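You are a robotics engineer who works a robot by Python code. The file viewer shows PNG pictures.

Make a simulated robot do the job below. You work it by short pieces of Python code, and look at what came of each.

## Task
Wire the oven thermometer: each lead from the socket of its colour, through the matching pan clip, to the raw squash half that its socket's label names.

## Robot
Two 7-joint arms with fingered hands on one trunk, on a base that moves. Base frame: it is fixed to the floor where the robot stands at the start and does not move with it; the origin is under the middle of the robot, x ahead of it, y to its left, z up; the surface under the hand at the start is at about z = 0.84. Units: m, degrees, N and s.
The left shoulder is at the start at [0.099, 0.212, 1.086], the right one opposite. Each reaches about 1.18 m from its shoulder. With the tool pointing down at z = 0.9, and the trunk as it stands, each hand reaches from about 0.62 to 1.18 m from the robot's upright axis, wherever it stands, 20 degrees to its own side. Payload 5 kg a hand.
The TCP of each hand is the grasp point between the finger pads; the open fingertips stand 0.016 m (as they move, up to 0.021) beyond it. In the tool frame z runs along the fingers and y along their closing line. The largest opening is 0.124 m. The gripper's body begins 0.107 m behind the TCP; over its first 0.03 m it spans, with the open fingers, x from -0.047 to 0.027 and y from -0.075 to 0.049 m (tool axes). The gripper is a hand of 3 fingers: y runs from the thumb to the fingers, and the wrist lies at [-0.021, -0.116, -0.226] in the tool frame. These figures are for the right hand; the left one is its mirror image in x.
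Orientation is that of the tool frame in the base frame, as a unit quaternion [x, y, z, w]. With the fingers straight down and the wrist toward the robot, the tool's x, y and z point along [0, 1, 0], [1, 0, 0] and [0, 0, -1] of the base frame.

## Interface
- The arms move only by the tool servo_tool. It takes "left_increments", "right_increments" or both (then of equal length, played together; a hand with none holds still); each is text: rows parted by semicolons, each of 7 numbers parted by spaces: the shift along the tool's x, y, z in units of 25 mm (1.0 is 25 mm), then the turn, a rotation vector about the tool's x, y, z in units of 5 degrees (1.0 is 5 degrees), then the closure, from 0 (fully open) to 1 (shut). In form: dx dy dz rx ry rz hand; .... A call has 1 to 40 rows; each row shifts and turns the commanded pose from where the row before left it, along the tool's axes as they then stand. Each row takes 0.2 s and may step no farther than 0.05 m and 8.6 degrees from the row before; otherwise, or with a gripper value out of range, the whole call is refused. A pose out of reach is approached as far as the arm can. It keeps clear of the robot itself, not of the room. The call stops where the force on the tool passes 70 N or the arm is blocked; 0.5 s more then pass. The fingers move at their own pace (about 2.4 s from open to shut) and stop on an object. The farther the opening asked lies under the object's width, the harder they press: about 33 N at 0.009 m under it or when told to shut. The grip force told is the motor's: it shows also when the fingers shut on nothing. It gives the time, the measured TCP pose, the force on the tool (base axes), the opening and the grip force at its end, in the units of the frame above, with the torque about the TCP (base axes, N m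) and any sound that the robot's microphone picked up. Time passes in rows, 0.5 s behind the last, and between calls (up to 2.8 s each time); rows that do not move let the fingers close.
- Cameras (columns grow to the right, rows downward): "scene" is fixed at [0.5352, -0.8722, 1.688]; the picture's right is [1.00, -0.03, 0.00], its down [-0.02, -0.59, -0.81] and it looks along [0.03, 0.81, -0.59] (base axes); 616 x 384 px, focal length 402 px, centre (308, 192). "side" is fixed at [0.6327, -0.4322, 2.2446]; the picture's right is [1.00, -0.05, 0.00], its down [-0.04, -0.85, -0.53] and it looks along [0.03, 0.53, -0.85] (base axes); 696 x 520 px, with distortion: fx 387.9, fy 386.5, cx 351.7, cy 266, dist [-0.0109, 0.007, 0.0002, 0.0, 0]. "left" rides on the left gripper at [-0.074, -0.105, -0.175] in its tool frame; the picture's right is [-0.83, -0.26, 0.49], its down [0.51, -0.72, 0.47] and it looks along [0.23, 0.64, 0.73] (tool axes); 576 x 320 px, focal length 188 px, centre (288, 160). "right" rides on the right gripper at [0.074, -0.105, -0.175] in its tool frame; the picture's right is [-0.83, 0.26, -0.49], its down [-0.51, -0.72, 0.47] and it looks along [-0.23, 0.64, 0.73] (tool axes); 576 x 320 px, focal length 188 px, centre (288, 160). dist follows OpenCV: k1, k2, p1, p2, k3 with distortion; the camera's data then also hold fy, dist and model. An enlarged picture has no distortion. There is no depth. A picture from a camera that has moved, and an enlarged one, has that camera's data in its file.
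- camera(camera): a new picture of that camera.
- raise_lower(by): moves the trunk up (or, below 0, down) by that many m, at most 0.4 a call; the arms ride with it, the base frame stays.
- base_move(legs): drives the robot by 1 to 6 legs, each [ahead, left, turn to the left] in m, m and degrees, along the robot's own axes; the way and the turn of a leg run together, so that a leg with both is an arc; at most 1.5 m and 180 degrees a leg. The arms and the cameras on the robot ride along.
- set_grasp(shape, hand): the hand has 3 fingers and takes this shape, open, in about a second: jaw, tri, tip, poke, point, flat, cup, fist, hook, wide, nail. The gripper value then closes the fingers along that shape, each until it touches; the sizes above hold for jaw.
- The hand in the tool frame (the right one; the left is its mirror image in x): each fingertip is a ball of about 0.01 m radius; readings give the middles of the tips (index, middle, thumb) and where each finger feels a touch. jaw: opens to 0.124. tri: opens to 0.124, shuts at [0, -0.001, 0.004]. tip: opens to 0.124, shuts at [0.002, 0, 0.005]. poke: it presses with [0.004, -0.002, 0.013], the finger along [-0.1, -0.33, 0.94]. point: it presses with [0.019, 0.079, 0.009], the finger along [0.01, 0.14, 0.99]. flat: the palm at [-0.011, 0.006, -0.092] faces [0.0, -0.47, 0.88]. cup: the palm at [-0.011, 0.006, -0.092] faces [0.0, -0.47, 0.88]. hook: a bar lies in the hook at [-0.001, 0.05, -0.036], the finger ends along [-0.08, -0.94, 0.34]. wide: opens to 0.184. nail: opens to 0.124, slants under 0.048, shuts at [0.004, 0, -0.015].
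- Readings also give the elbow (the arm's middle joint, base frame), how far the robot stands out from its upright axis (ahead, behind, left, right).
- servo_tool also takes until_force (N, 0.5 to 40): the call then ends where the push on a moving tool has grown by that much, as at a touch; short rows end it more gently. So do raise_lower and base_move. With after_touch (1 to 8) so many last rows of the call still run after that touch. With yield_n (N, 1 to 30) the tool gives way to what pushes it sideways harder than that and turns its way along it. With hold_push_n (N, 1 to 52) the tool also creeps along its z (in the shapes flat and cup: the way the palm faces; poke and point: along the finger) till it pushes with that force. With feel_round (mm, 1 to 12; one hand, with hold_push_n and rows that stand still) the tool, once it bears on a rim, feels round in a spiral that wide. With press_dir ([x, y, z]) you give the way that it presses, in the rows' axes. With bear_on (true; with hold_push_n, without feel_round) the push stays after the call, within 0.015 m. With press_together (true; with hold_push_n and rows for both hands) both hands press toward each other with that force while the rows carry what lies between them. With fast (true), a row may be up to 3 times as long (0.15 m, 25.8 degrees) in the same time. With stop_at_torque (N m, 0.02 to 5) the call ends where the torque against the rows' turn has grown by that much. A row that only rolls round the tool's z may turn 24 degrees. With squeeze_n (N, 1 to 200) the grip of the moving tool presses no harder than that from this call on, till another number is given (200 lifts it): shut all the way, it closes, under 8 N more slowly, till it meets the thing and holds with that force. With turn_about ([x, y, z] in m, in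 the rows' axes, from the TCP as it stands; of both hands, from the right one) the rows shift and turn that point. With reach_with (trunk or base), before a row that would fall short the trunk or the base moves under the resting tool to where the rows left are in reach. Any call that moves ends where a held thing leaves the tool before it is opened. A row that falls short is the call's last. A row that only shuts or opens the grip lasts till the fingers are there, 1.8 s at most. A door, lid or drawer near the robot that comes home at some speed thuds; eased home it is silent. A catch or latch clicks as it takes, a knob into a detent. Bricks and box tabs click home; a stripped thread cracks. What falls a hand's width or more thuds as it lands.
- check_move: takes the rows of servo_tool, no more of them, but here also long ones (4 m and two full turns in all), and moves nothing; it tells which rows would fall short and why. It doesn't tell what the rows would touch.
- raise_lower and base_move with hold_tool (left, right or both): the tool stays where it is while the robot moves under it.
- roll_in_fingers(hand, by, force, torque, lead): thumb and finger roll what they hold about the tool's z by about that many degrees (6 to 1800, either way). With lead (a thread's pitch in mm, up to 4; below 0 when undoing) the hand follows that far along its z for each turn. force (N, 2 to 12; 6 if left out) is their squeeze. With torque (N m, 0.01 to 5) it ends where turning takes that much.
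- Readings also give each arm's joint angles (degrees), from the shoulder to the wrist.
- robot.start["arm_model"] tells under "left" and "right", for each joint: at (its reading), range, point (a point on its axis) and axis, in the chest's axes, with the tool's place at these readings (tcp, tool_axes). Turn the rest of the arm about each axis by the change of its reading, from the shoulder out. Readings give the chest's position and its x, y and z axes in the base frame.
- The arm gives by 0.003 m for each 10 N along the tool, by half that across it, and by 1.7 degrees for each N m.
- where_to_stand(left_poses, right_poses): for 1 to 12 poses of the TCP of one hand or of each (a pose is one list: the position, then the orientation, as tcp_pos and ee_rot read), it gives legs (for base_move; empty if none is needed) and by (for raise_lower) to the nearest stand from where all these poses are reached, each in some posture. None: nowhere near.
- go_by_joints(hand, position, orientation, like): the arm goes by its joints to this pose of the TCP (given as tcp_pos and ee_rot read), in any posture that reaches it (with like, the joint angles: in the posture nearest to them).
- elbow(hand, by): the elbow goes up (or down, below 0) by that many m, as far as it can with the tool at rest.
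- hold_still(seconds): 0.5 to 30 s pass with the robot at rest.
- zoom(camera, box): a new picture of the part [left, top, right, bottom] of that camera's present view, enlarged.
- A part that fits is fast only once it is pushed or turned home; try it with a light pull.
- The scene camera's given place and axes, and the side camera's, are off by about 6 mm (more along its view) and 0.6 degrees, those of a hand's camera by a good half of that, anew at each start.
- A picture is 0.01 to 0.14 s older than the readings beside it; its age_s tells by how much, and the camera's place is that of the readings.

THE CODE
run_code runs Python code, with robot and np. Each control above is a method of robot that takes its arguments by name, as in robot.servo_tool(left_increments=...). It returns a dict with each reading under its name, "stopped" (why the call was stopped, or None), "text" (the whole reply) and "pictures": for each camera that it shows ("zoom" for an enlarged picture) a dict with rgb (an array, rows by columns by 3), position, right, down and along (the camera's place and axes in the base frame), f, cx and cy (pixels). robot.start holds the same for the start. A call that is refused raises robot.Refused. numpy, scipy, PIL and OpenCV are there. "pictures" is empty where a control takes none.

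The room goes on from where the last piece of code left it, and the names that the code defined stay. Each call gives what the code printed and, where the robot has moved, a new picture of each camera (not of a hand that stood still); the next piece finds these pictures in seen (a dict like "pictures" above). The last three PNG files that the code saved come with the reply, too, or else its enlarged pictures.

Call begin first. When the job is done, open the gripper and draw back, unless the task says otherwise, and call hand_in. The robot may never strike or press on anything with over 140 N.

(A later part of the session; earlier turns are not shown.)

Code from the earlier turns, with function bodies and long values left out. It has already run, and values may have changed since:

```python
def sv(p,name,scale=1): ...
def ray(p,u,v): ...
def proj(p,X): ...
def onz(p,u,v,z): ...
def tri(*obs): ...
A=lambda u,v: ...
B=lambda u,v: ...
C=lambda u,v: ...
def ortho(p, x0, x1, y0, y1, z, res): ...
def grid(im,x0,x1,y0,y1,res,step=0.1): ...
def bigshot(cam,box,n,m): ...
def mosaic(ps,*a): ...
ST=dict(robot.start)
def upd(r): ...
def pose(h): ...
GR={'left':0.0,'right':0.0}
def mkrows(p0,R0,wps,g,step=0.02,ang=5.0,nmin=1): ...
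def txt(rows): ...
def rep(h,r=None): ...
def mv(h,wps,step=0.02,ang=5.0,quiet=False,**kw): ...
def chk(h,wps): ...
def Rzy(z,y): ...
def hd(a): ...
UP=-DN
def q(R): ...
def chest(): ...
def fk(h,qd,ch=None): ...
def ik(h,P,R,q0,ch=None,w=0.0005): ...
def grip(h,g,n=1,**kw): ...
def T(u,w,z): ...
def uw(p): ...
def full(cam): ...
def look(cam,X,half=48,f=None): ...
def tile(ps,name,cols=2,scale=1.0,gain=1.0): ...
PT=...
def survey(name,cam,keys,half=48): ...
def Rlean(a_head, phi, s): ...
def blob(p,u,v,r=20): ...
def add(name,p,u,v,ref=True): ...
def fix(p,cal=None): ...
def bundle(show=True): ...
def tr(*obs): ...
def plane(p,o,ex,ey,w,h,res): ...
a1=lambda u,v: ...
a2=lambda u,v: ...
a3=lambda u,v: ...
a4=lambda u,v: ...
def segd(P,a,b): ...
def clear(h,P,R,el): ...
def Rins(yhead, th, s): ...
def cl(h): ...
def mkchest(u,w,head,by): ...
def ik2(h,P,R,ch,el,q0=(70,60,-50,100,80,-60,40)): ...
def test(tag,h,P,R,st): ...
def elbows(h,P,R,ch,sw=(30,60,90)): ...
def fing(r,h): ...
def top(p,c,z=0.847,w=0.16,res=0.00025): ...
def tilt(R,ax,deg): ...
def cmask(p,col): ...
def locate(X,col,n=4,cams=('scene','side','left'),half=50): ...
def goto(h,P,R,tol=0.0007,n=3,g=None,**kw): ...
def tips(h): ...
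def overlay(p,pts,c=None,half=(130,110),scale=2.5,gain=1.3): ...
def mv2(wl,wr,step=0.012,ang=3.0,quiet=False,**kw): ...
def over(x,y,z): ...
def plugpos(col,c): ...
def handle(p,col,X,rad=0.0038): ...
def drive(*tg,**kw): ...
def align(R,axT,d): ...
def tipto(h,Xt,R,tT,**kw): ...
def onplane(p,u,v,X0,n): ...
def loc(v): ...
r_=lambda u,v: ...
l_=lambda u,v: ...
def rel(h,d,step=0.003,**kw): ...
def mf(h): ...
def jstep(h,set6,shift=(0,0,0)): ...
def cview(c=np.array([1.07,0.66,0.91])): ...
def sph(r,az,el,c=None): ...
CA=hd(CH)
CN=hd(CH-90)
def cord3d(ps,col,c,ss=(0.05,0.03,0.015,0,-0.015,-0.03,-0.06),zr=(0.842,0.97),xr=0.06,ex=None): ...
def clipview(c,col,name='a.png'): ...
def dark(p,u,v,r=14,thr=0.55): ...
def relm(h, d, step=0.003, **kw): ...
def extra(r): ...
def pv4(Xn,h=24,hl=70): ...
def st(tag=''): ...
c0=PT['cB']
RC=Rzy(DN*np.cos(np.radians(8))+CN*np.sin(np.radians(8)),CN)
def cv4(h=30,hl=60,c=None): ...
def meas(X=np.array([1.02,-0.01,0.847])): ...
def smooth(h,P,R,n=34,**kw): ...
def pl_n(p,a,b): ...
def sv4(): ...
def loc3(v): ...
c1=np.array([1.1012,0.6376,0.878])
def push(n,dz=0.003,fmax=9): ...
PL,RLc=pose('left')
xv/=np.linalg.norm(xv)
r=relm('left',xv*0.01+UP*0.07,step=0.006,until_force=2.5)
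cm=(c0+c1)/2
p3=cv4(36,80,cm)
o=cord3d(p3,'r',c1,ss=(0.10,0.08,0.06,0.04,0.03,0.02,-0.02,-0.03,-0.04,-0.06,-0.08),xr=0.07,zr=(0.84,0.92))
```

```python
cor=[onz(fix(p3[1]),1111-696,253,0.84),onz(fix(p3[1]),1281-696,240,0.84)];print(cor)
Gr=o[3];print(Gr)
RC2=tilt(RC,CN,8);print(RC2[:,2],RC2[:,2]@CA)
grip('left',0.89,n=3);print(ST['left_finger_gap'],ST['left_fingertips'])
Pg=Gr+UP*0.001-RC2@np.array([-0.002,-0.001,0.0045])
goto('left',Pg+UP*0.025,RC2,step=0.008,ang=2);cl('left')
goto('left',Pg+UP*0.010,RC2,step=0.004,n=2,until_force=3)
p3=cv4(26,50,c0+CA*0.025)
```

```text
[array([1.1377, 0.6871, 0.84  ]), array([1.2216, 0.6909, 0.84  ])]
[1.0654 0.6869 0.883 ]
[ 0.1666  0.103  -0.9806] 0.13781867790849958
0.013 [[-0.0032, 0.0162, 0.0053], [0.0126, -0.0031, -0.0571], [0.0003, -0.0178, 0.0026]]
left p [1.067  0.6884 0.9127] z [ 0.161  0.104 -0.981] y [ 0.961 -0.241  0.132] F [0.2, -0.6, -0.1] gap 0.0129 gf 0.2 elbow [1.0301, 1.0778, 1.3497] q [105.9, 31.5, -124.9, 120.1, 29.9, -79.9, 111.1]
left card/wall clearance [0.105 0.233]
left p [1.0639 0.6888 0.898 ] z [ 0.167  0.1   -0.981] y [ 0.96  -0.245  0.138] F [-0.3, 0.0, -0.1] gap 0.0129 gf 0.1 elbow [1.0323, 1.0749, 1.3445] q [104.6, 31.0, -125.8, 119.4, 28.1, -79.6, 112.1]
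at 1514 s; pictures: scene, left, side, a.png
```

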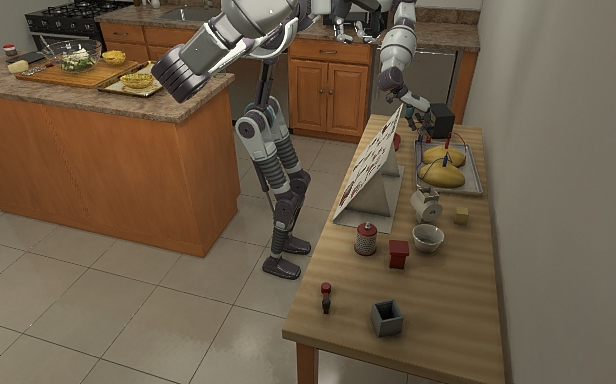

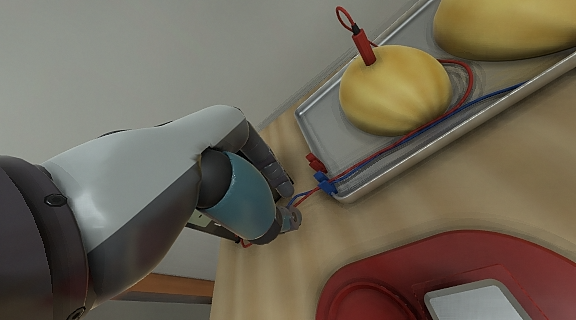

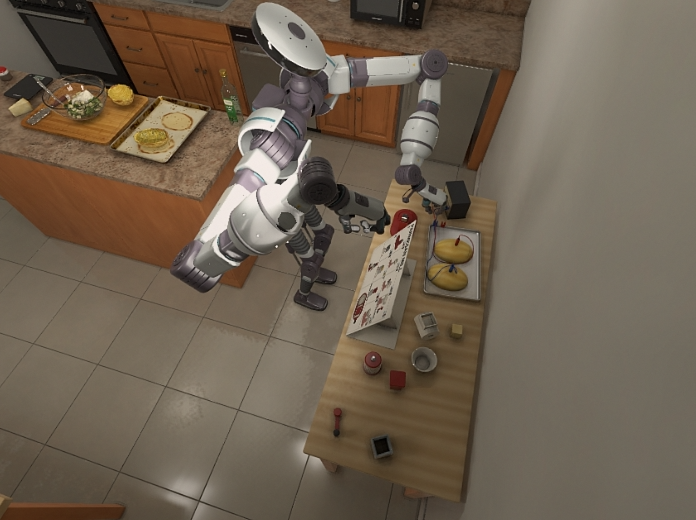

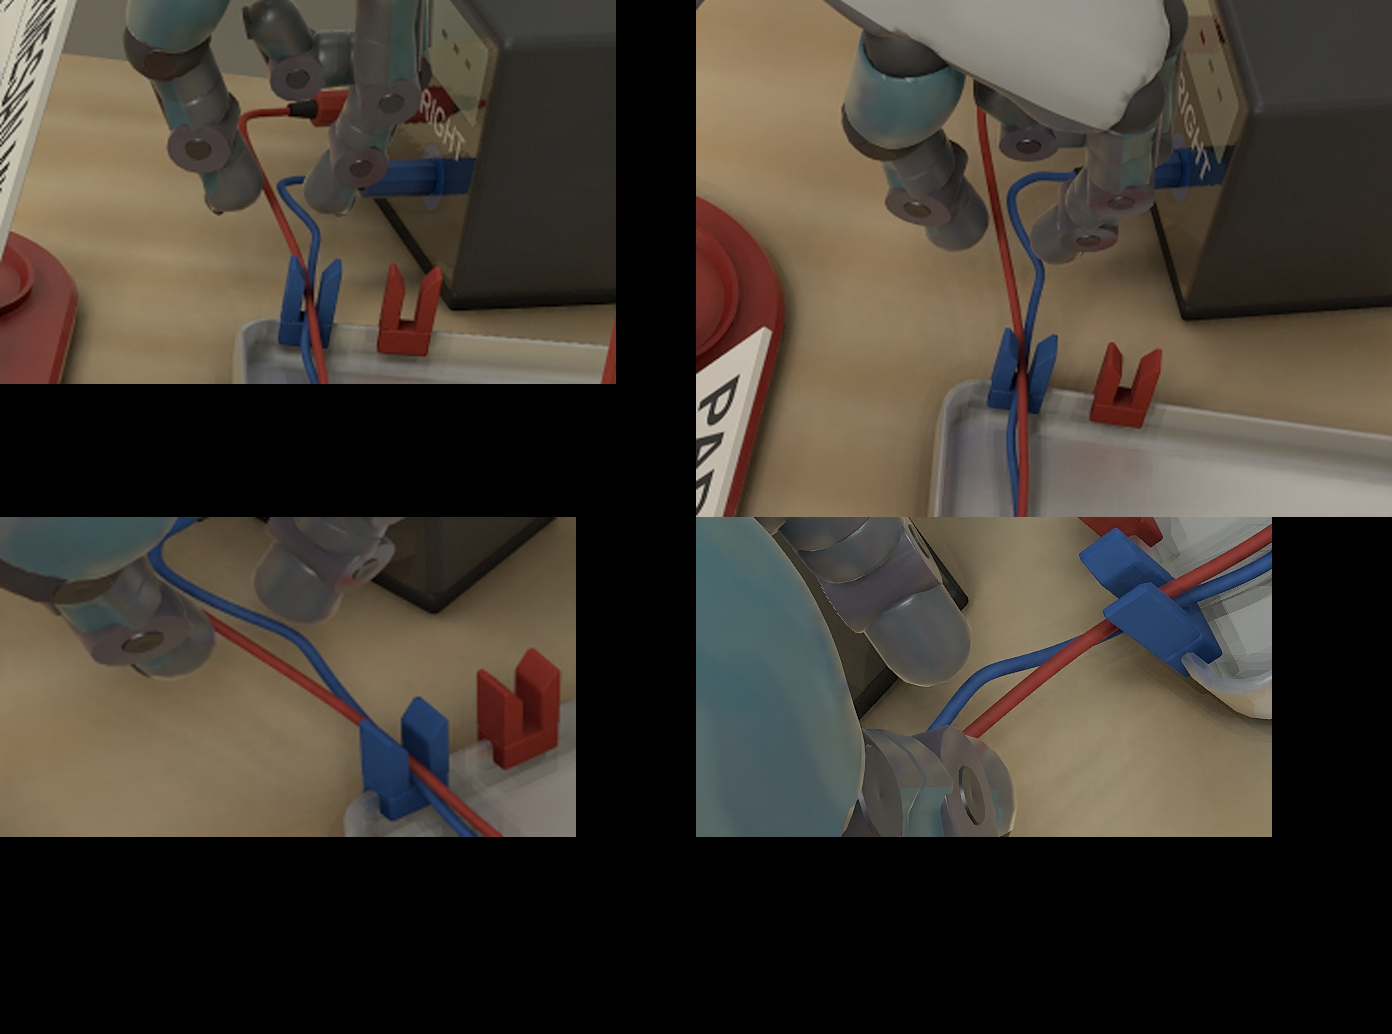

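```python
r=relm('left',-CA*0.006+CN*0.0005,step=0.002)
grip('left',0.94,n=4);print(ST['left_finger_gap'],ST['left_fingertips'])
r=relm('left',-UP*0.0095,step=0.0015,until_force=3);rep('left');print(np.round(tips('left'),4))
p3=cv4(22,44,c0+CA*0.02)
```

```text
0.0076 [[-0.0033, 0.0136, 0.0046], [0.0126, -0.0031, -0.0571], [0.0003, -0.0142, 0.0025]]
left p [1.0635 0.6814 0.8893] z [ 0.167  0.1   -0.981] y [ 0.96  -0.245  0.138] F [0.2, -0.3, -0.5] gap 0.0076 gf 0.0 elbow [1.031, 1.067, 1.3331] q [103.4, 30.1, -125.5, 118.2, 27.6, -79.7, 112.2]
[[1.0766 0.6753 0.8862]
 [1.0539 0.6886 0.9466]
 [1.0504 0.6854 0.8849]]
at 1518 s; pictures: scene, left, side, a.png
```

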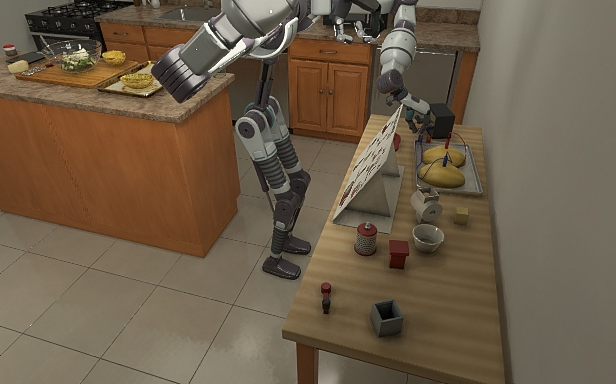

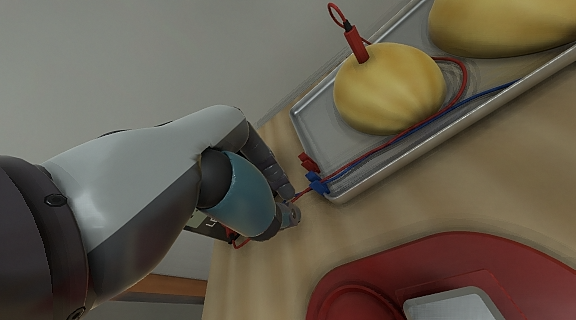

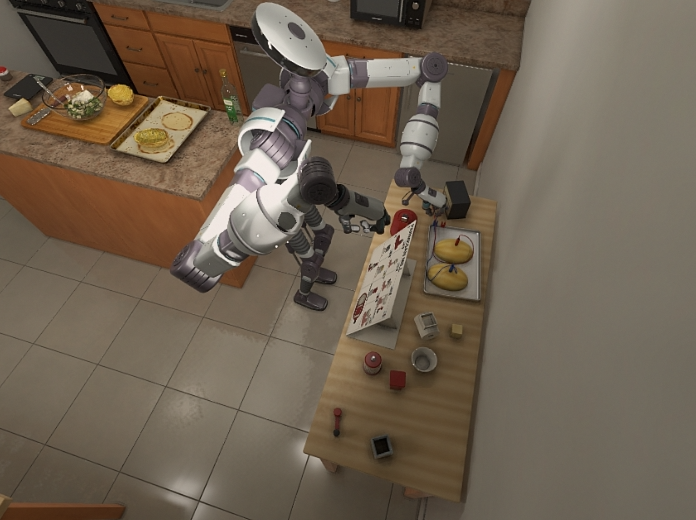

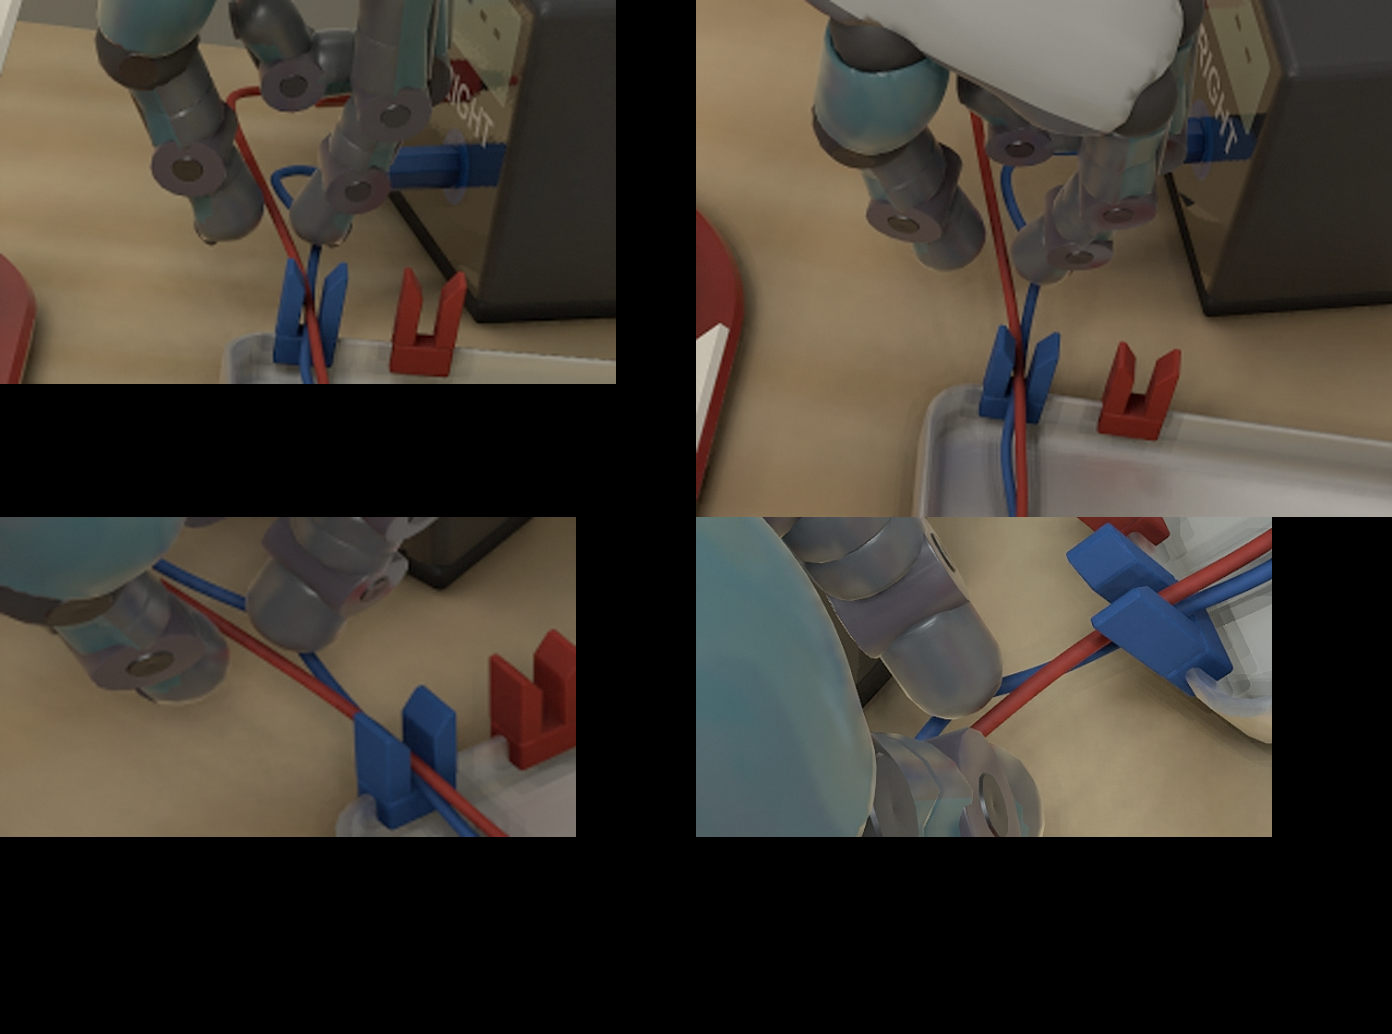

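```python
r=relm('left',-UP*0.0025,step=0.0013,until_force=3)
r=grip('left',1.0,n=1,squeeze_n=5);r=grip('left',1.0,n=8);rep('left');print(ST['left_fingertips'])
r=relm('left',UP*0.012,step=0.002,until_force=3);print(mf('left'))
p3=cv4(22,44,c0+CA*0.02)
```

```text
left p [1.0637 0.6814 0.8868] z [ 0.167  0.1   -0.981] y [ 0.96  -0.245  0.138] F [0.4, -0.2, 0.1] gap 0.0 gf 4.9 elbow [1.0302, 1.0635, 1.3314] q [103.1, 30.1, -125.5, 118.1, 27.4, -79.7, 112.3]
[[-0.0036, 0.0039, 0.0051], [0.0127, -0.0027, -0.0694], [0.0007, -0.0096, 0.0056]]
[ 0.22 -0.09 -0.03]
at 1524 s; pictures: scene, left, side, a.png
```

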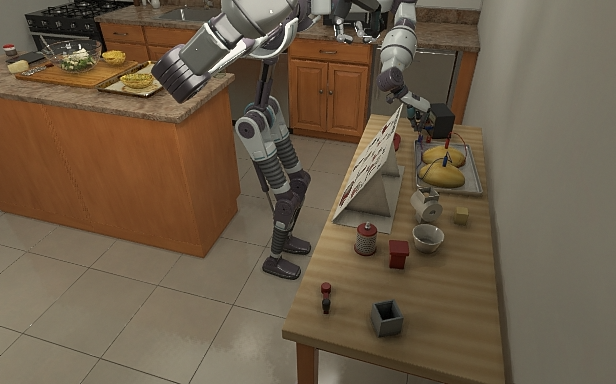

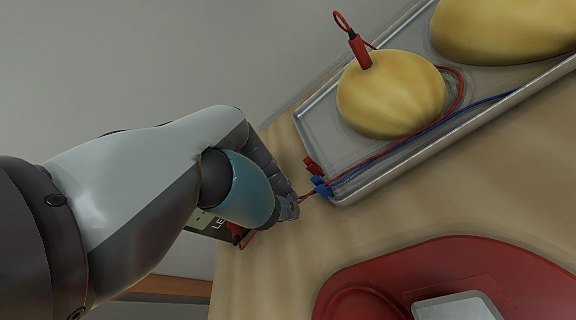

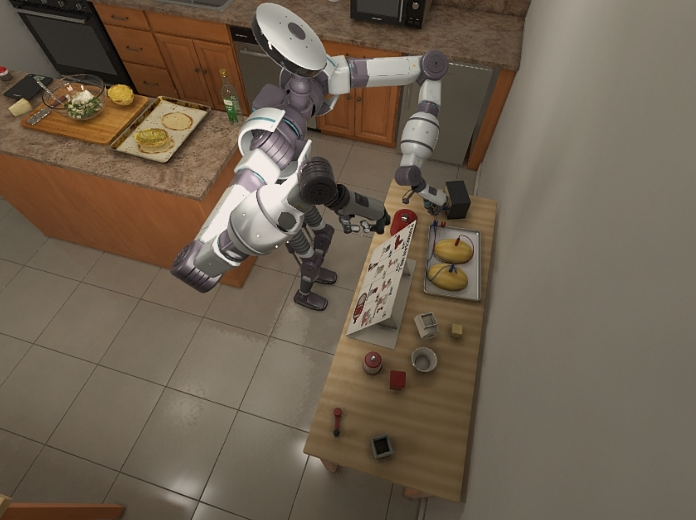

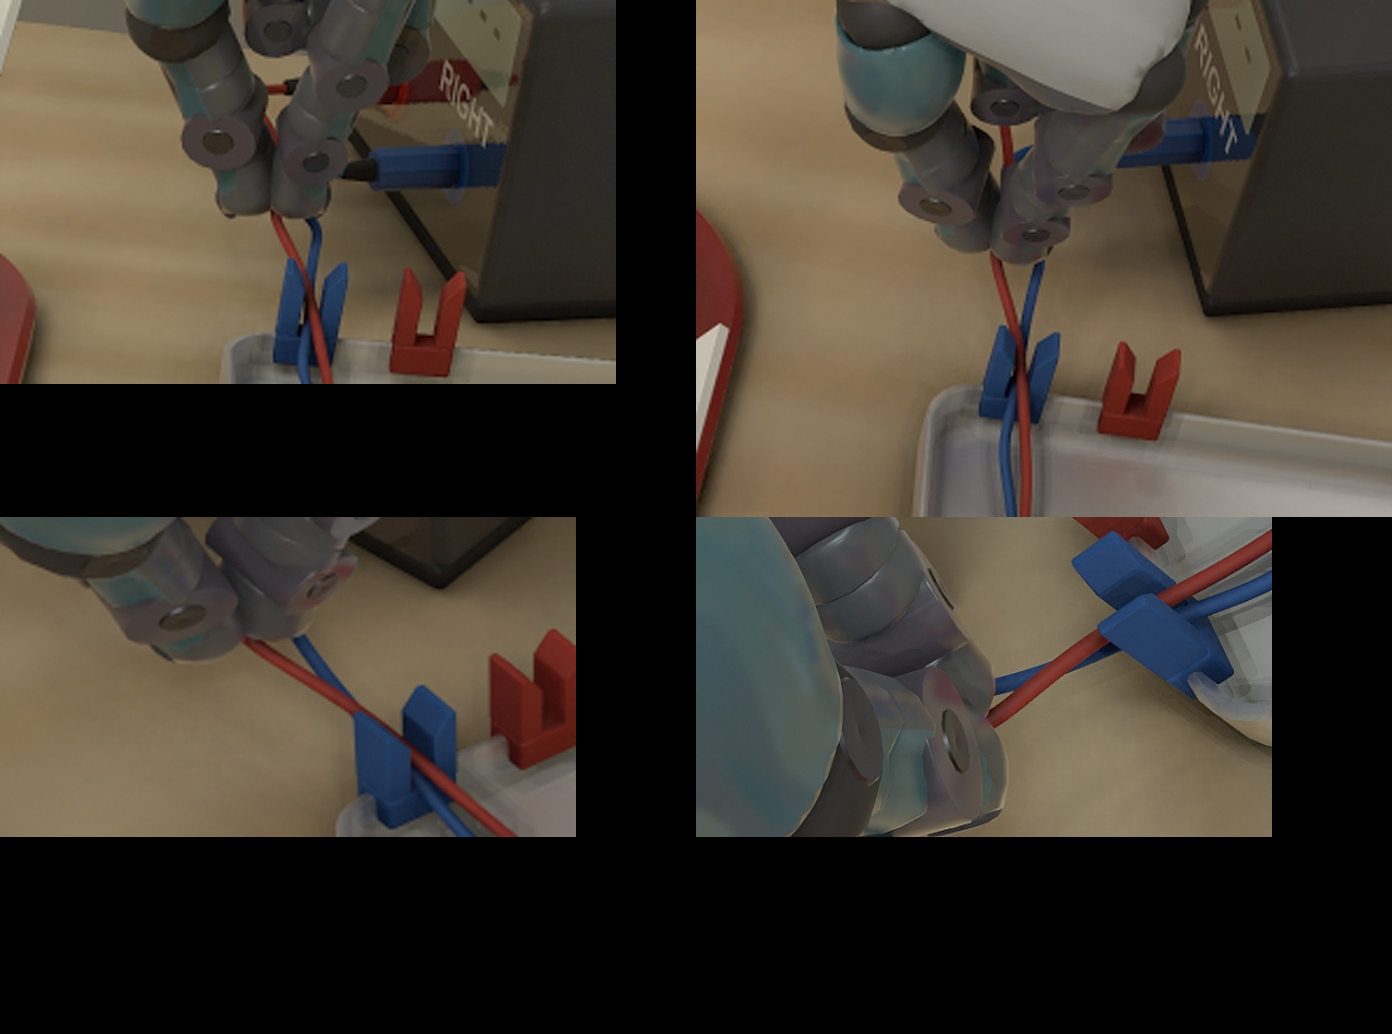

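```python
r=relm('left',UP*0.008,step=0.004)
grip('left',0.88,n=2);grip('left',0.94,n=4);print(ST['left_finger_gap'],ST['left_fingertips'])
p3=cv4(22,44,c0+CA*0.02)
o=cord3d(p3,'r',c0,ss=(0.034,0.03,0.025,0.02,0.015),xr=0.03,zr=(0.86,0.90))
print(np.round(tips('left'),4),o[0])
```

```text
0.0081 [[-0.0029, 0.0137, 0.0049], [0.0127, -0.0039, -0.0569], [-0.0004, -0.0137, 0.0027]]
s +0.034 across -9.5 mm z 0.8795 cost 2.5
s +0.030 across -13.0 mm z 0.8860 cost 1.5
s +0.025 across -16.0 mm z 0.8925 cost 0.9
s +0.020 across -11.0 mm z 0.8880 cost 1.1
s +0.015 across -9.0 mm z 0.8880 cost 1.0
[[1.0784 0.6764 0.9032]
 [1.0548 0.6896 0.9635]
 [1.0523 0.6853 0.9019]] [1.0652 0.6826 0.8795]
at 1527 s; pictures: scene, left, side, a.png
```

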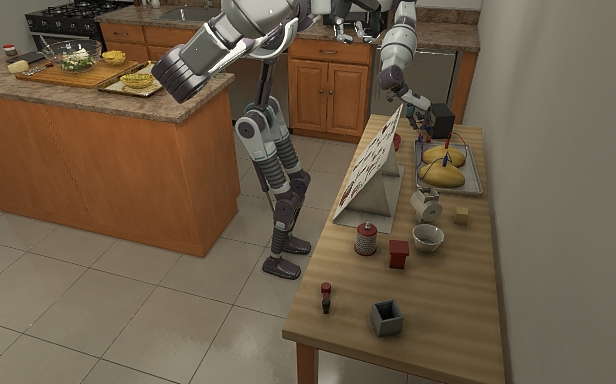

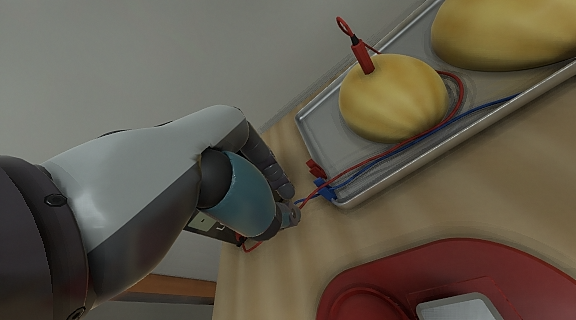

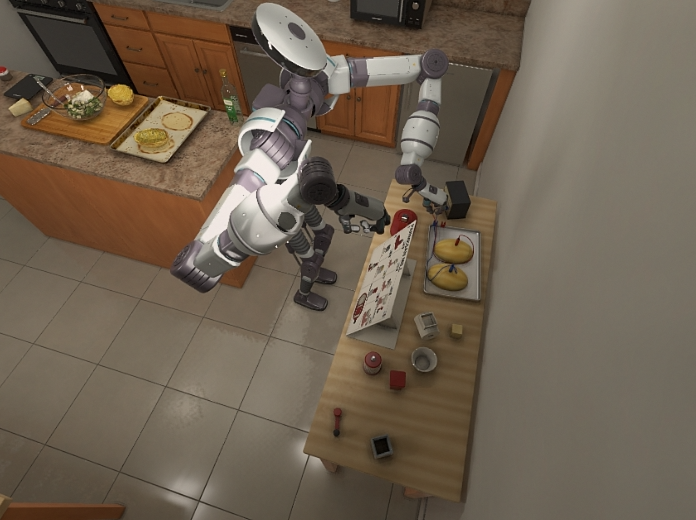

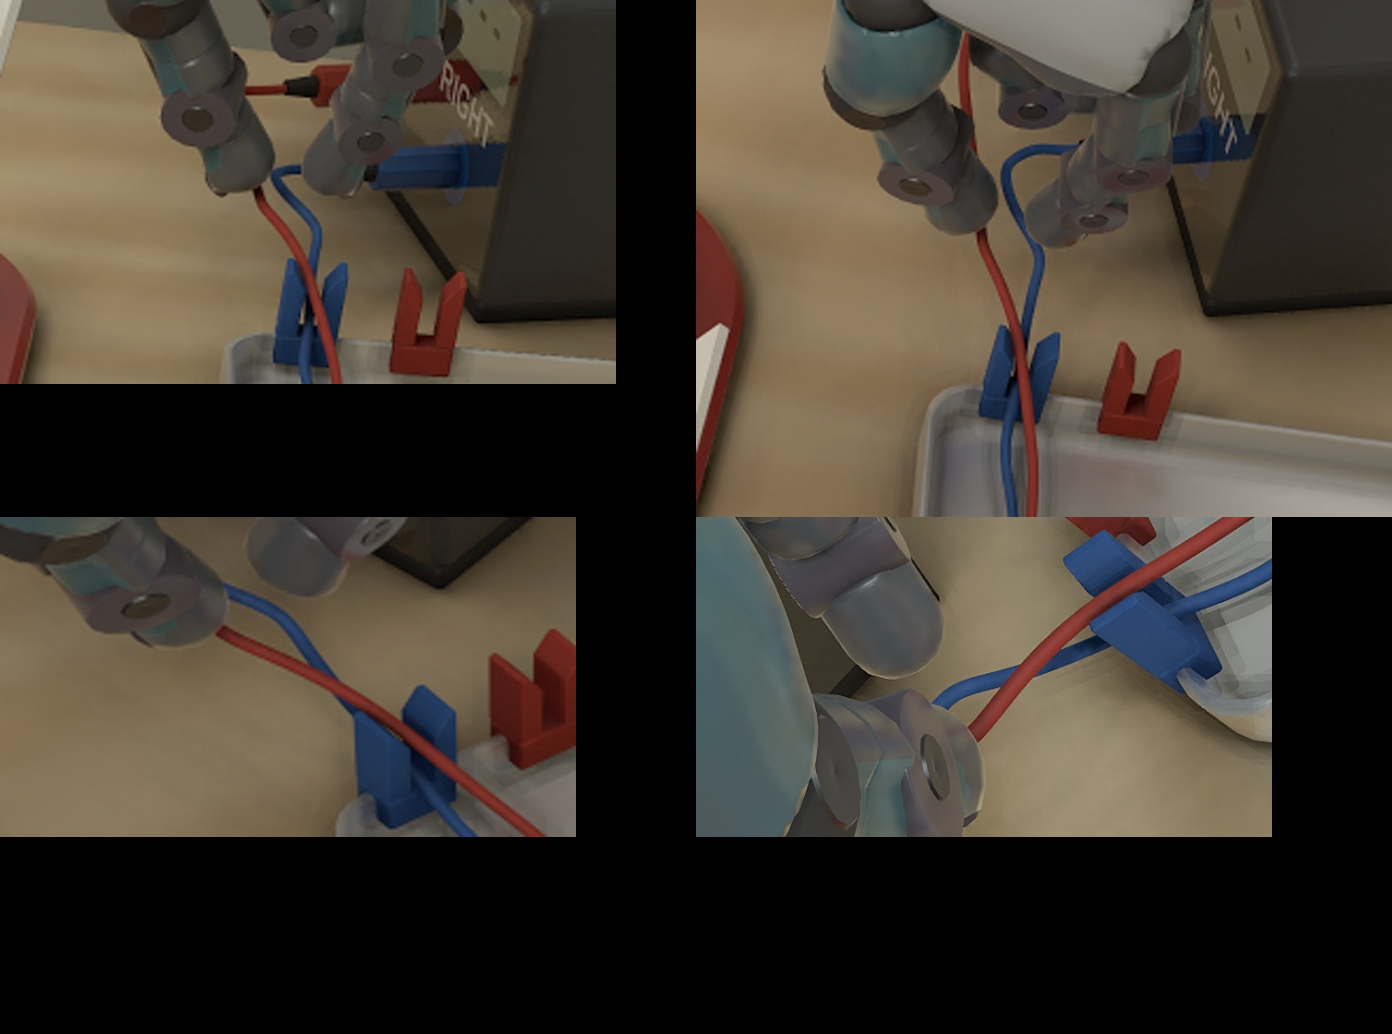

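```python
r=relm('left',UP*0.022,step=0.004)
grip('left',0.86,n=3)
p3=cv4(22,50,c0+CA*0.02)
o=cord3d(p3,'r',c0,ss=(0.04,0.034,0.03,0.025,0.02,0.015,-0.03),xr=0.035,zr=(0.86,0.91))
print(np.round(tips('left'),4),o[1])
```

```text
s +0.040 across -16.0 mm z 0.8880 cost 1.3
s +0.034 across -17.0 mm z 0.8920 cost 0.7
s +0.030 across -16.0 mm z 0.8910 cost 0.7
s +0.025 across -15.5 mm z 0.8915 cost 0.8
s +0.020 across -11.0 mm z 0.8880 cost 0.8
s +0.015 across -9.0 mm z 0.8880 cost 0.8
s -0.030 across +5.5 mm z 0.8730 cost 0.7
[[1.0813 0.6778 0.9255]
 [1.0536 0.6907 0.9853]
 [1.0455 0.6881 0.9227]] [1.0579 0.6843 0.892 ]
at 1530 s; pictures: scene, left, side, a.png
```

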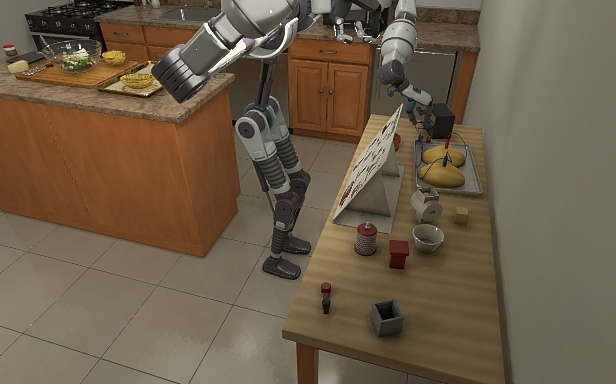

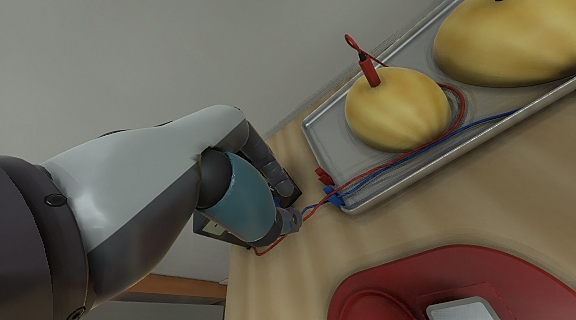

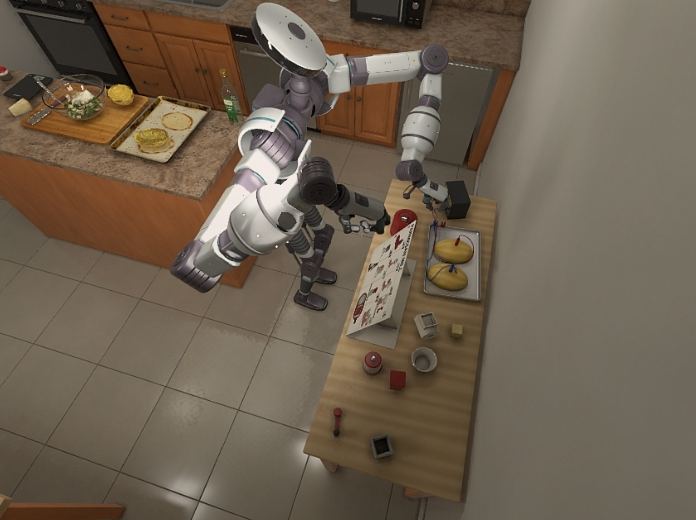

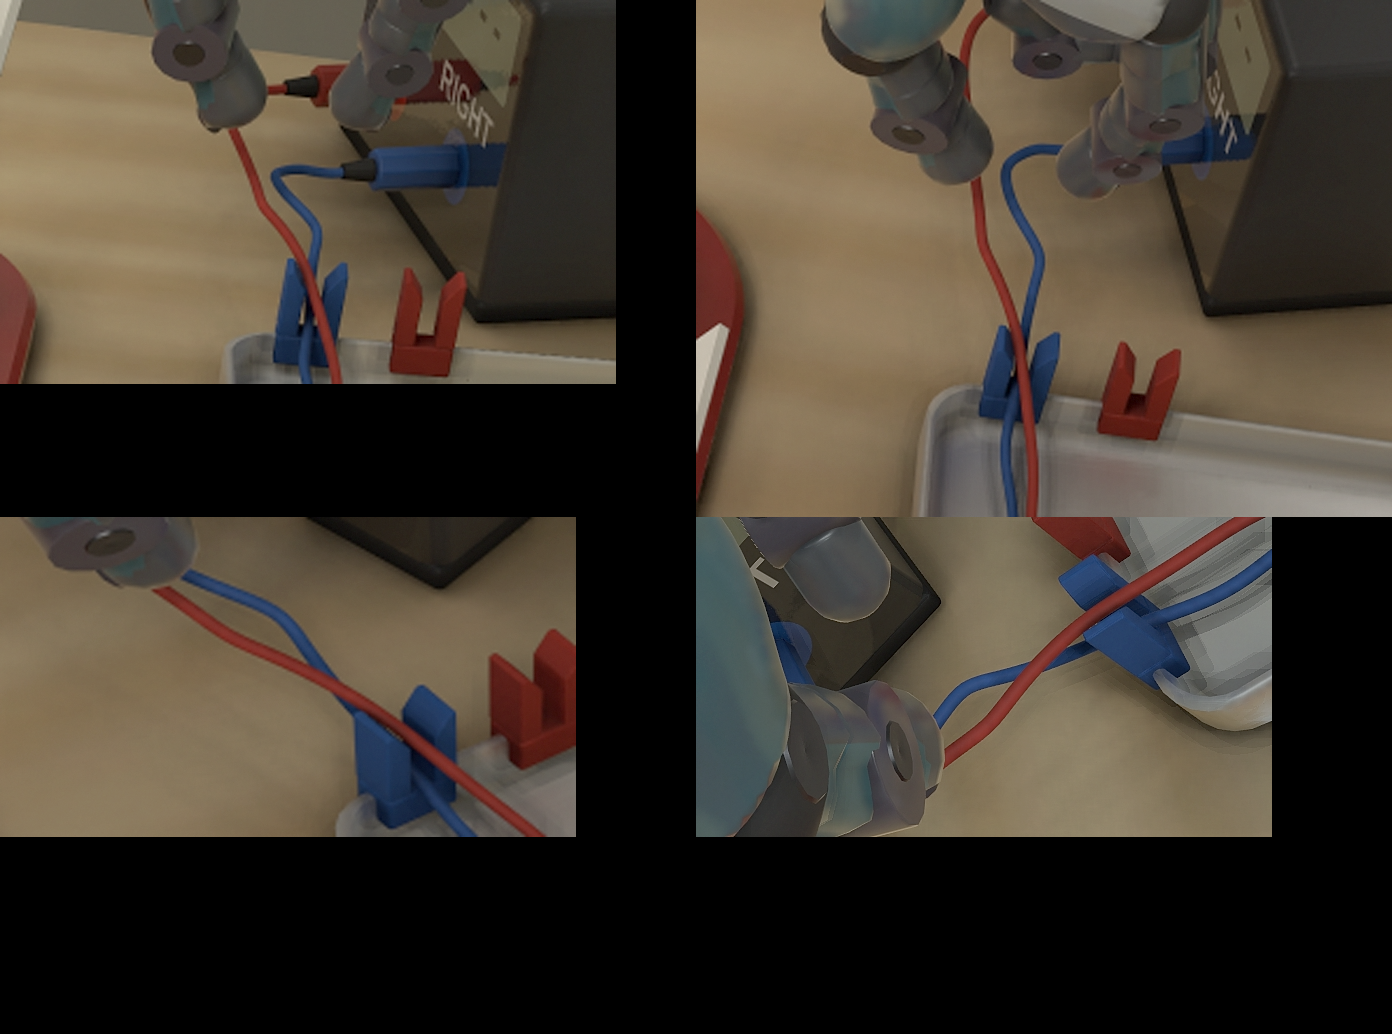

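```python
Gr=(o[1]+o[2])/2;Gr[2]=0.891
grip('left',0.91,n=3)
Pg=Gr-RC2@np.array([-0.0015,-0.001,0.0025])
goto('left',Pg+UP*0.012,RC2,step=0.005,n=2)
goto('left',Pg,RC2,step=0.002,n=2,until_force=3);print(np.round(tips('left'),4))
r=grip('left',1.0,n=1,squeeze_n=4);r=grip('left',1.0,n=8);rep('left');print(ST['left_fingertips'])
r=relm('left',UP*0.016,step=0.002,until_force=3);print(mf('left'),ST['left_fingertips'])
p3=cv4(22,44,c0+CA*0.02)
o=cord3d(p3,'r',c0,ss=(0.02,0.015,0.01,0,-0.015,-0.03),xr=0.035,zr=(0.87,0.92))
```

```text
left p [1.0582 0.6826 0.9059] z [ 0.165  0.113 -0.98 ] y [ 0.962 -0.236  0.134] F [-0.9, 0.2, 0.1] gap 0.0104 gf 0.1 elbow [1.0326, 1.067, 1.3472] q [105.2, 30.1, -125.2, 119.9, 29.7, -81.2, 112.2]
left p [1.0603 0.6828 0.8942] z [ 0.167  0.103 -0.981] y [ 0.96  -0.246  0.138] F [-0.1, 0.1, 0.0] gap 0.0104 gf 0.1 elbow [1.0299, 1.0667, 1.3353] q [104.0, 30.3, -125.4, 119.3, 28.0, -80.4, 112.3]
[[1.0748 0.6768 0.8899]
 [1.0499 0.6901 0.9512]
 [1.0445 0.6874 0.8879]]
left p [1.0602 0.6827 0.894 ] z [ 0.167  0.103 -0.981] y [ 0.96  -0.246  0.138] F [-0.9, 0.5, 0.7] gap 0.0 gf 3.9 elbow [1.0299, 1.0667, 1.3353] q [104.0, 30.3, -125.4, 119.3, 28.0, -80.4, 112.3]
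[[-0.0033, 0.0085, 0.0062], [0.0134, -0.0041, -0.0666], [0.0003, -0.0109, 0.0035]]
[ 0.25  0.11 -0.03] [[-0.0033, 0.0085, 0.0062], [0.0134, -0.0041, -0.0666], [0.0003, -0.0109, 0.0035]]
s +0.020 across -14.5 mm z 0.9030 cost 0.7
s +0.015 across -13.0 mm z 0.9010 cost 0.7
s +0.010 across -12.5 mm z 0.9005 cost 0.6
s +0.000 across -10.0 mm z 0.8960 cost 0.6
s -0.015 across -7.0 mm z 0.8885 cost 0.6
s -0.030 across -4.5 mm z 0.8830 cost 0.6
at 1541 s; pictures: scene, left, side, a.png
```

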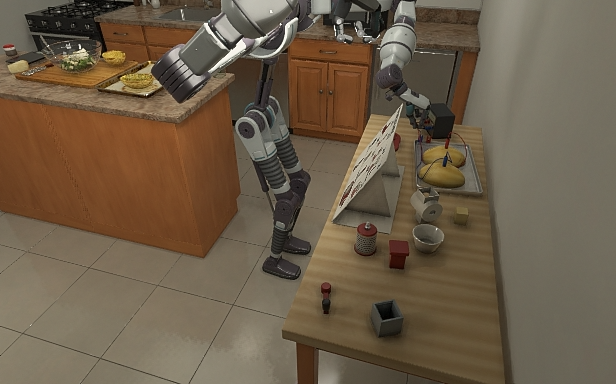

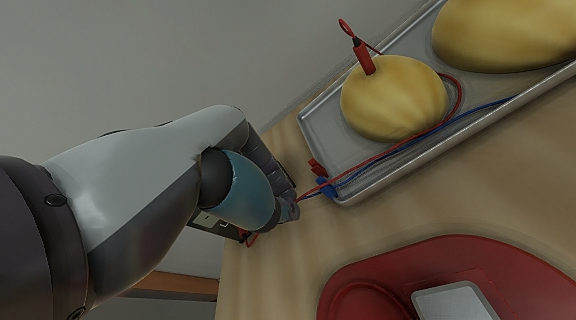

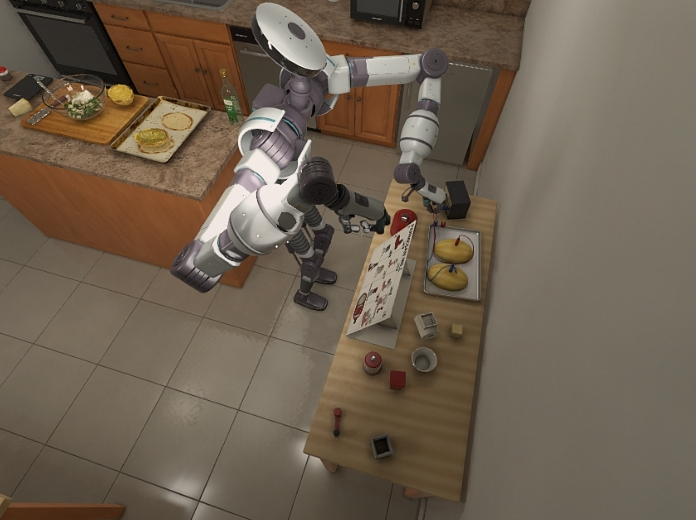

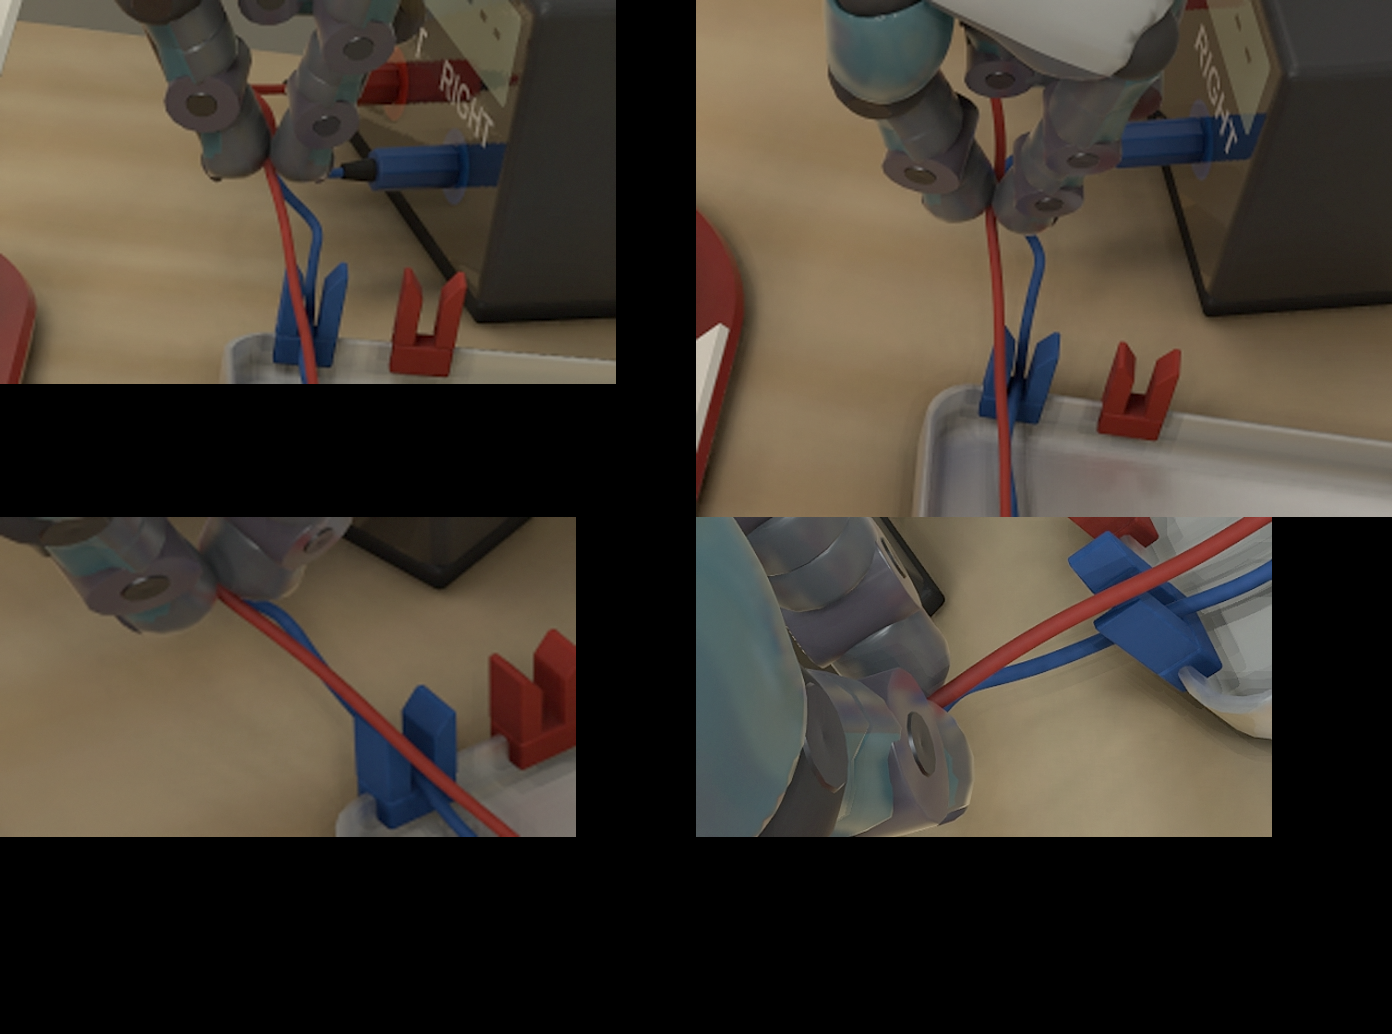

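```python
r=relm('left',CN*0.025-CA*0.002,step=0.002,until_force=3);print(r['stopped'],mf('left'))
r=relm('left',CN*0.020-CA*0.002,step=0.002,until_force=3);print(r['stopped'],mf('left'),ST['left_fingertips']);rep('left')
p3=cv4(28,56,c1+CA*0.015)
o=cord3d(p3,'r',c1,ss=(0.02,0.015,0.01,0,-0.015,-0.03,-0.05),xr=0.035,zr=(0.875,0.92))
```

```text
None [0.09 0.29 0.03]
None [-0.11  1.38 -0.59] [[-0.0033, 0.0085, 0.0062], [0.0134, -0.0041, -0.0666], [0.0003, -0.0109, 0.0035]]
left p [1.1019 0.6694 0.9112] z [ 0.165  0.106 -0.981] y [ 0.962 -0.236  0.137] F [-0.7, 1.1, -1.0] gap 0.0 gf 4.3 elbow [1.03, 1.0695, 1.3509] q [105.3, 30.1, -123.8, 114.4, 31.2, -76.7, 108.5]
s +0.020 across -6.0 mm z 0.9030 cost 0.6
s +0.015 across -5.5 mm z 0.9020 cost 0.6
s +0.010 across -5.0 mm z 0.9005 cost 0.6
s +0.000 across -5.5 mm z 0.8990 cost 1.0
s -0.015 across -10.0 mm z 0.9030 cost 6.3
s -0.030 across -8.0 mm z 0.8750 cost 7.1
s -0.050 across -10.0 mm z 0.8830 cost 8.5
at 1549 s; pictures: scene, left, side, a.png
```

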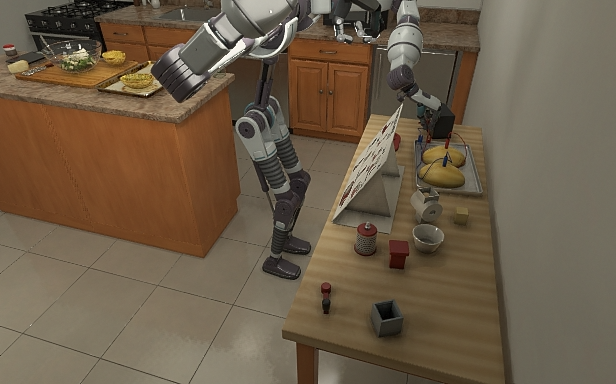

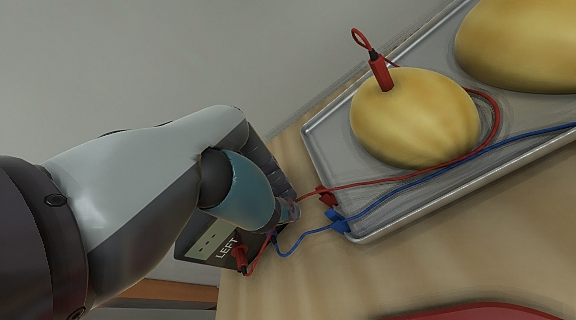

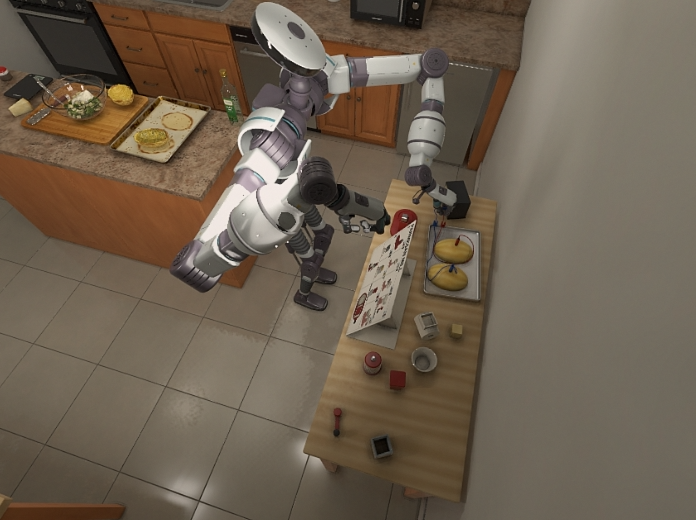

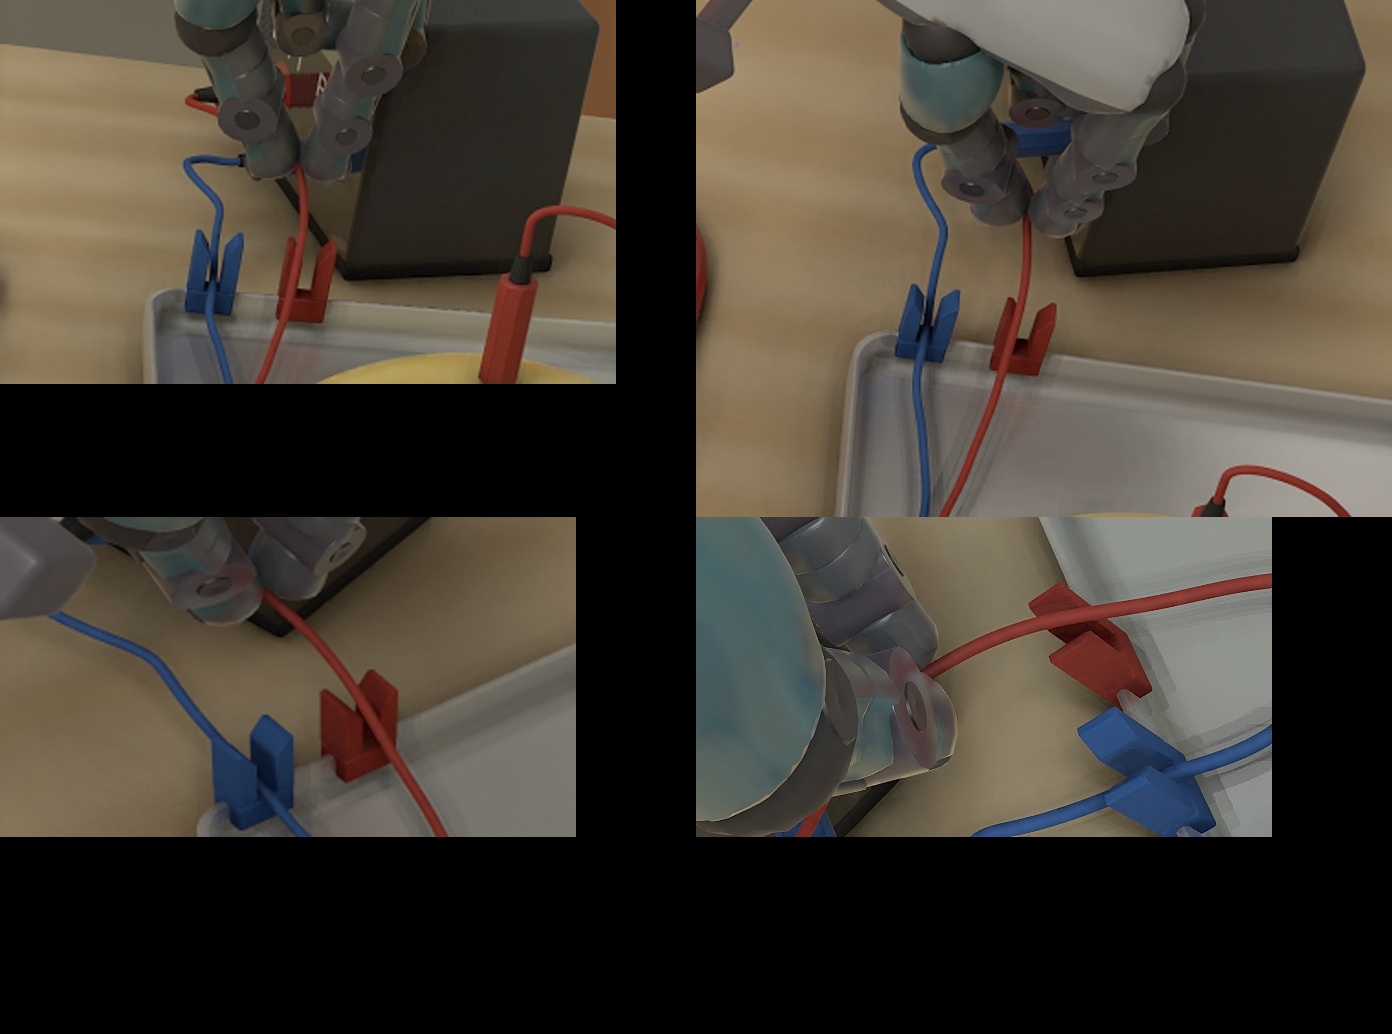

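```python
r=relm('left', CN*0.005+CA*0.001, step=0.003, until_force=3)
rep('left')
pics=cv4(28,56,c1+CA*0.015)
```

```text
left p [1.1074 0.6693 0.9117] z [ 0.165  0.106 -0.981] y [ 0.962 -0.236  0.137] F [-0.1, 1.8, 0.3] gap 0.0 gf 3.8 elbow [1.03, 1.0695, 1.3509] q [105.3, 30.1, -123.7, 113.8, 31.4, -76.2, 108.0]
at 1550 s; pictures: scene, left, side, a.png
```

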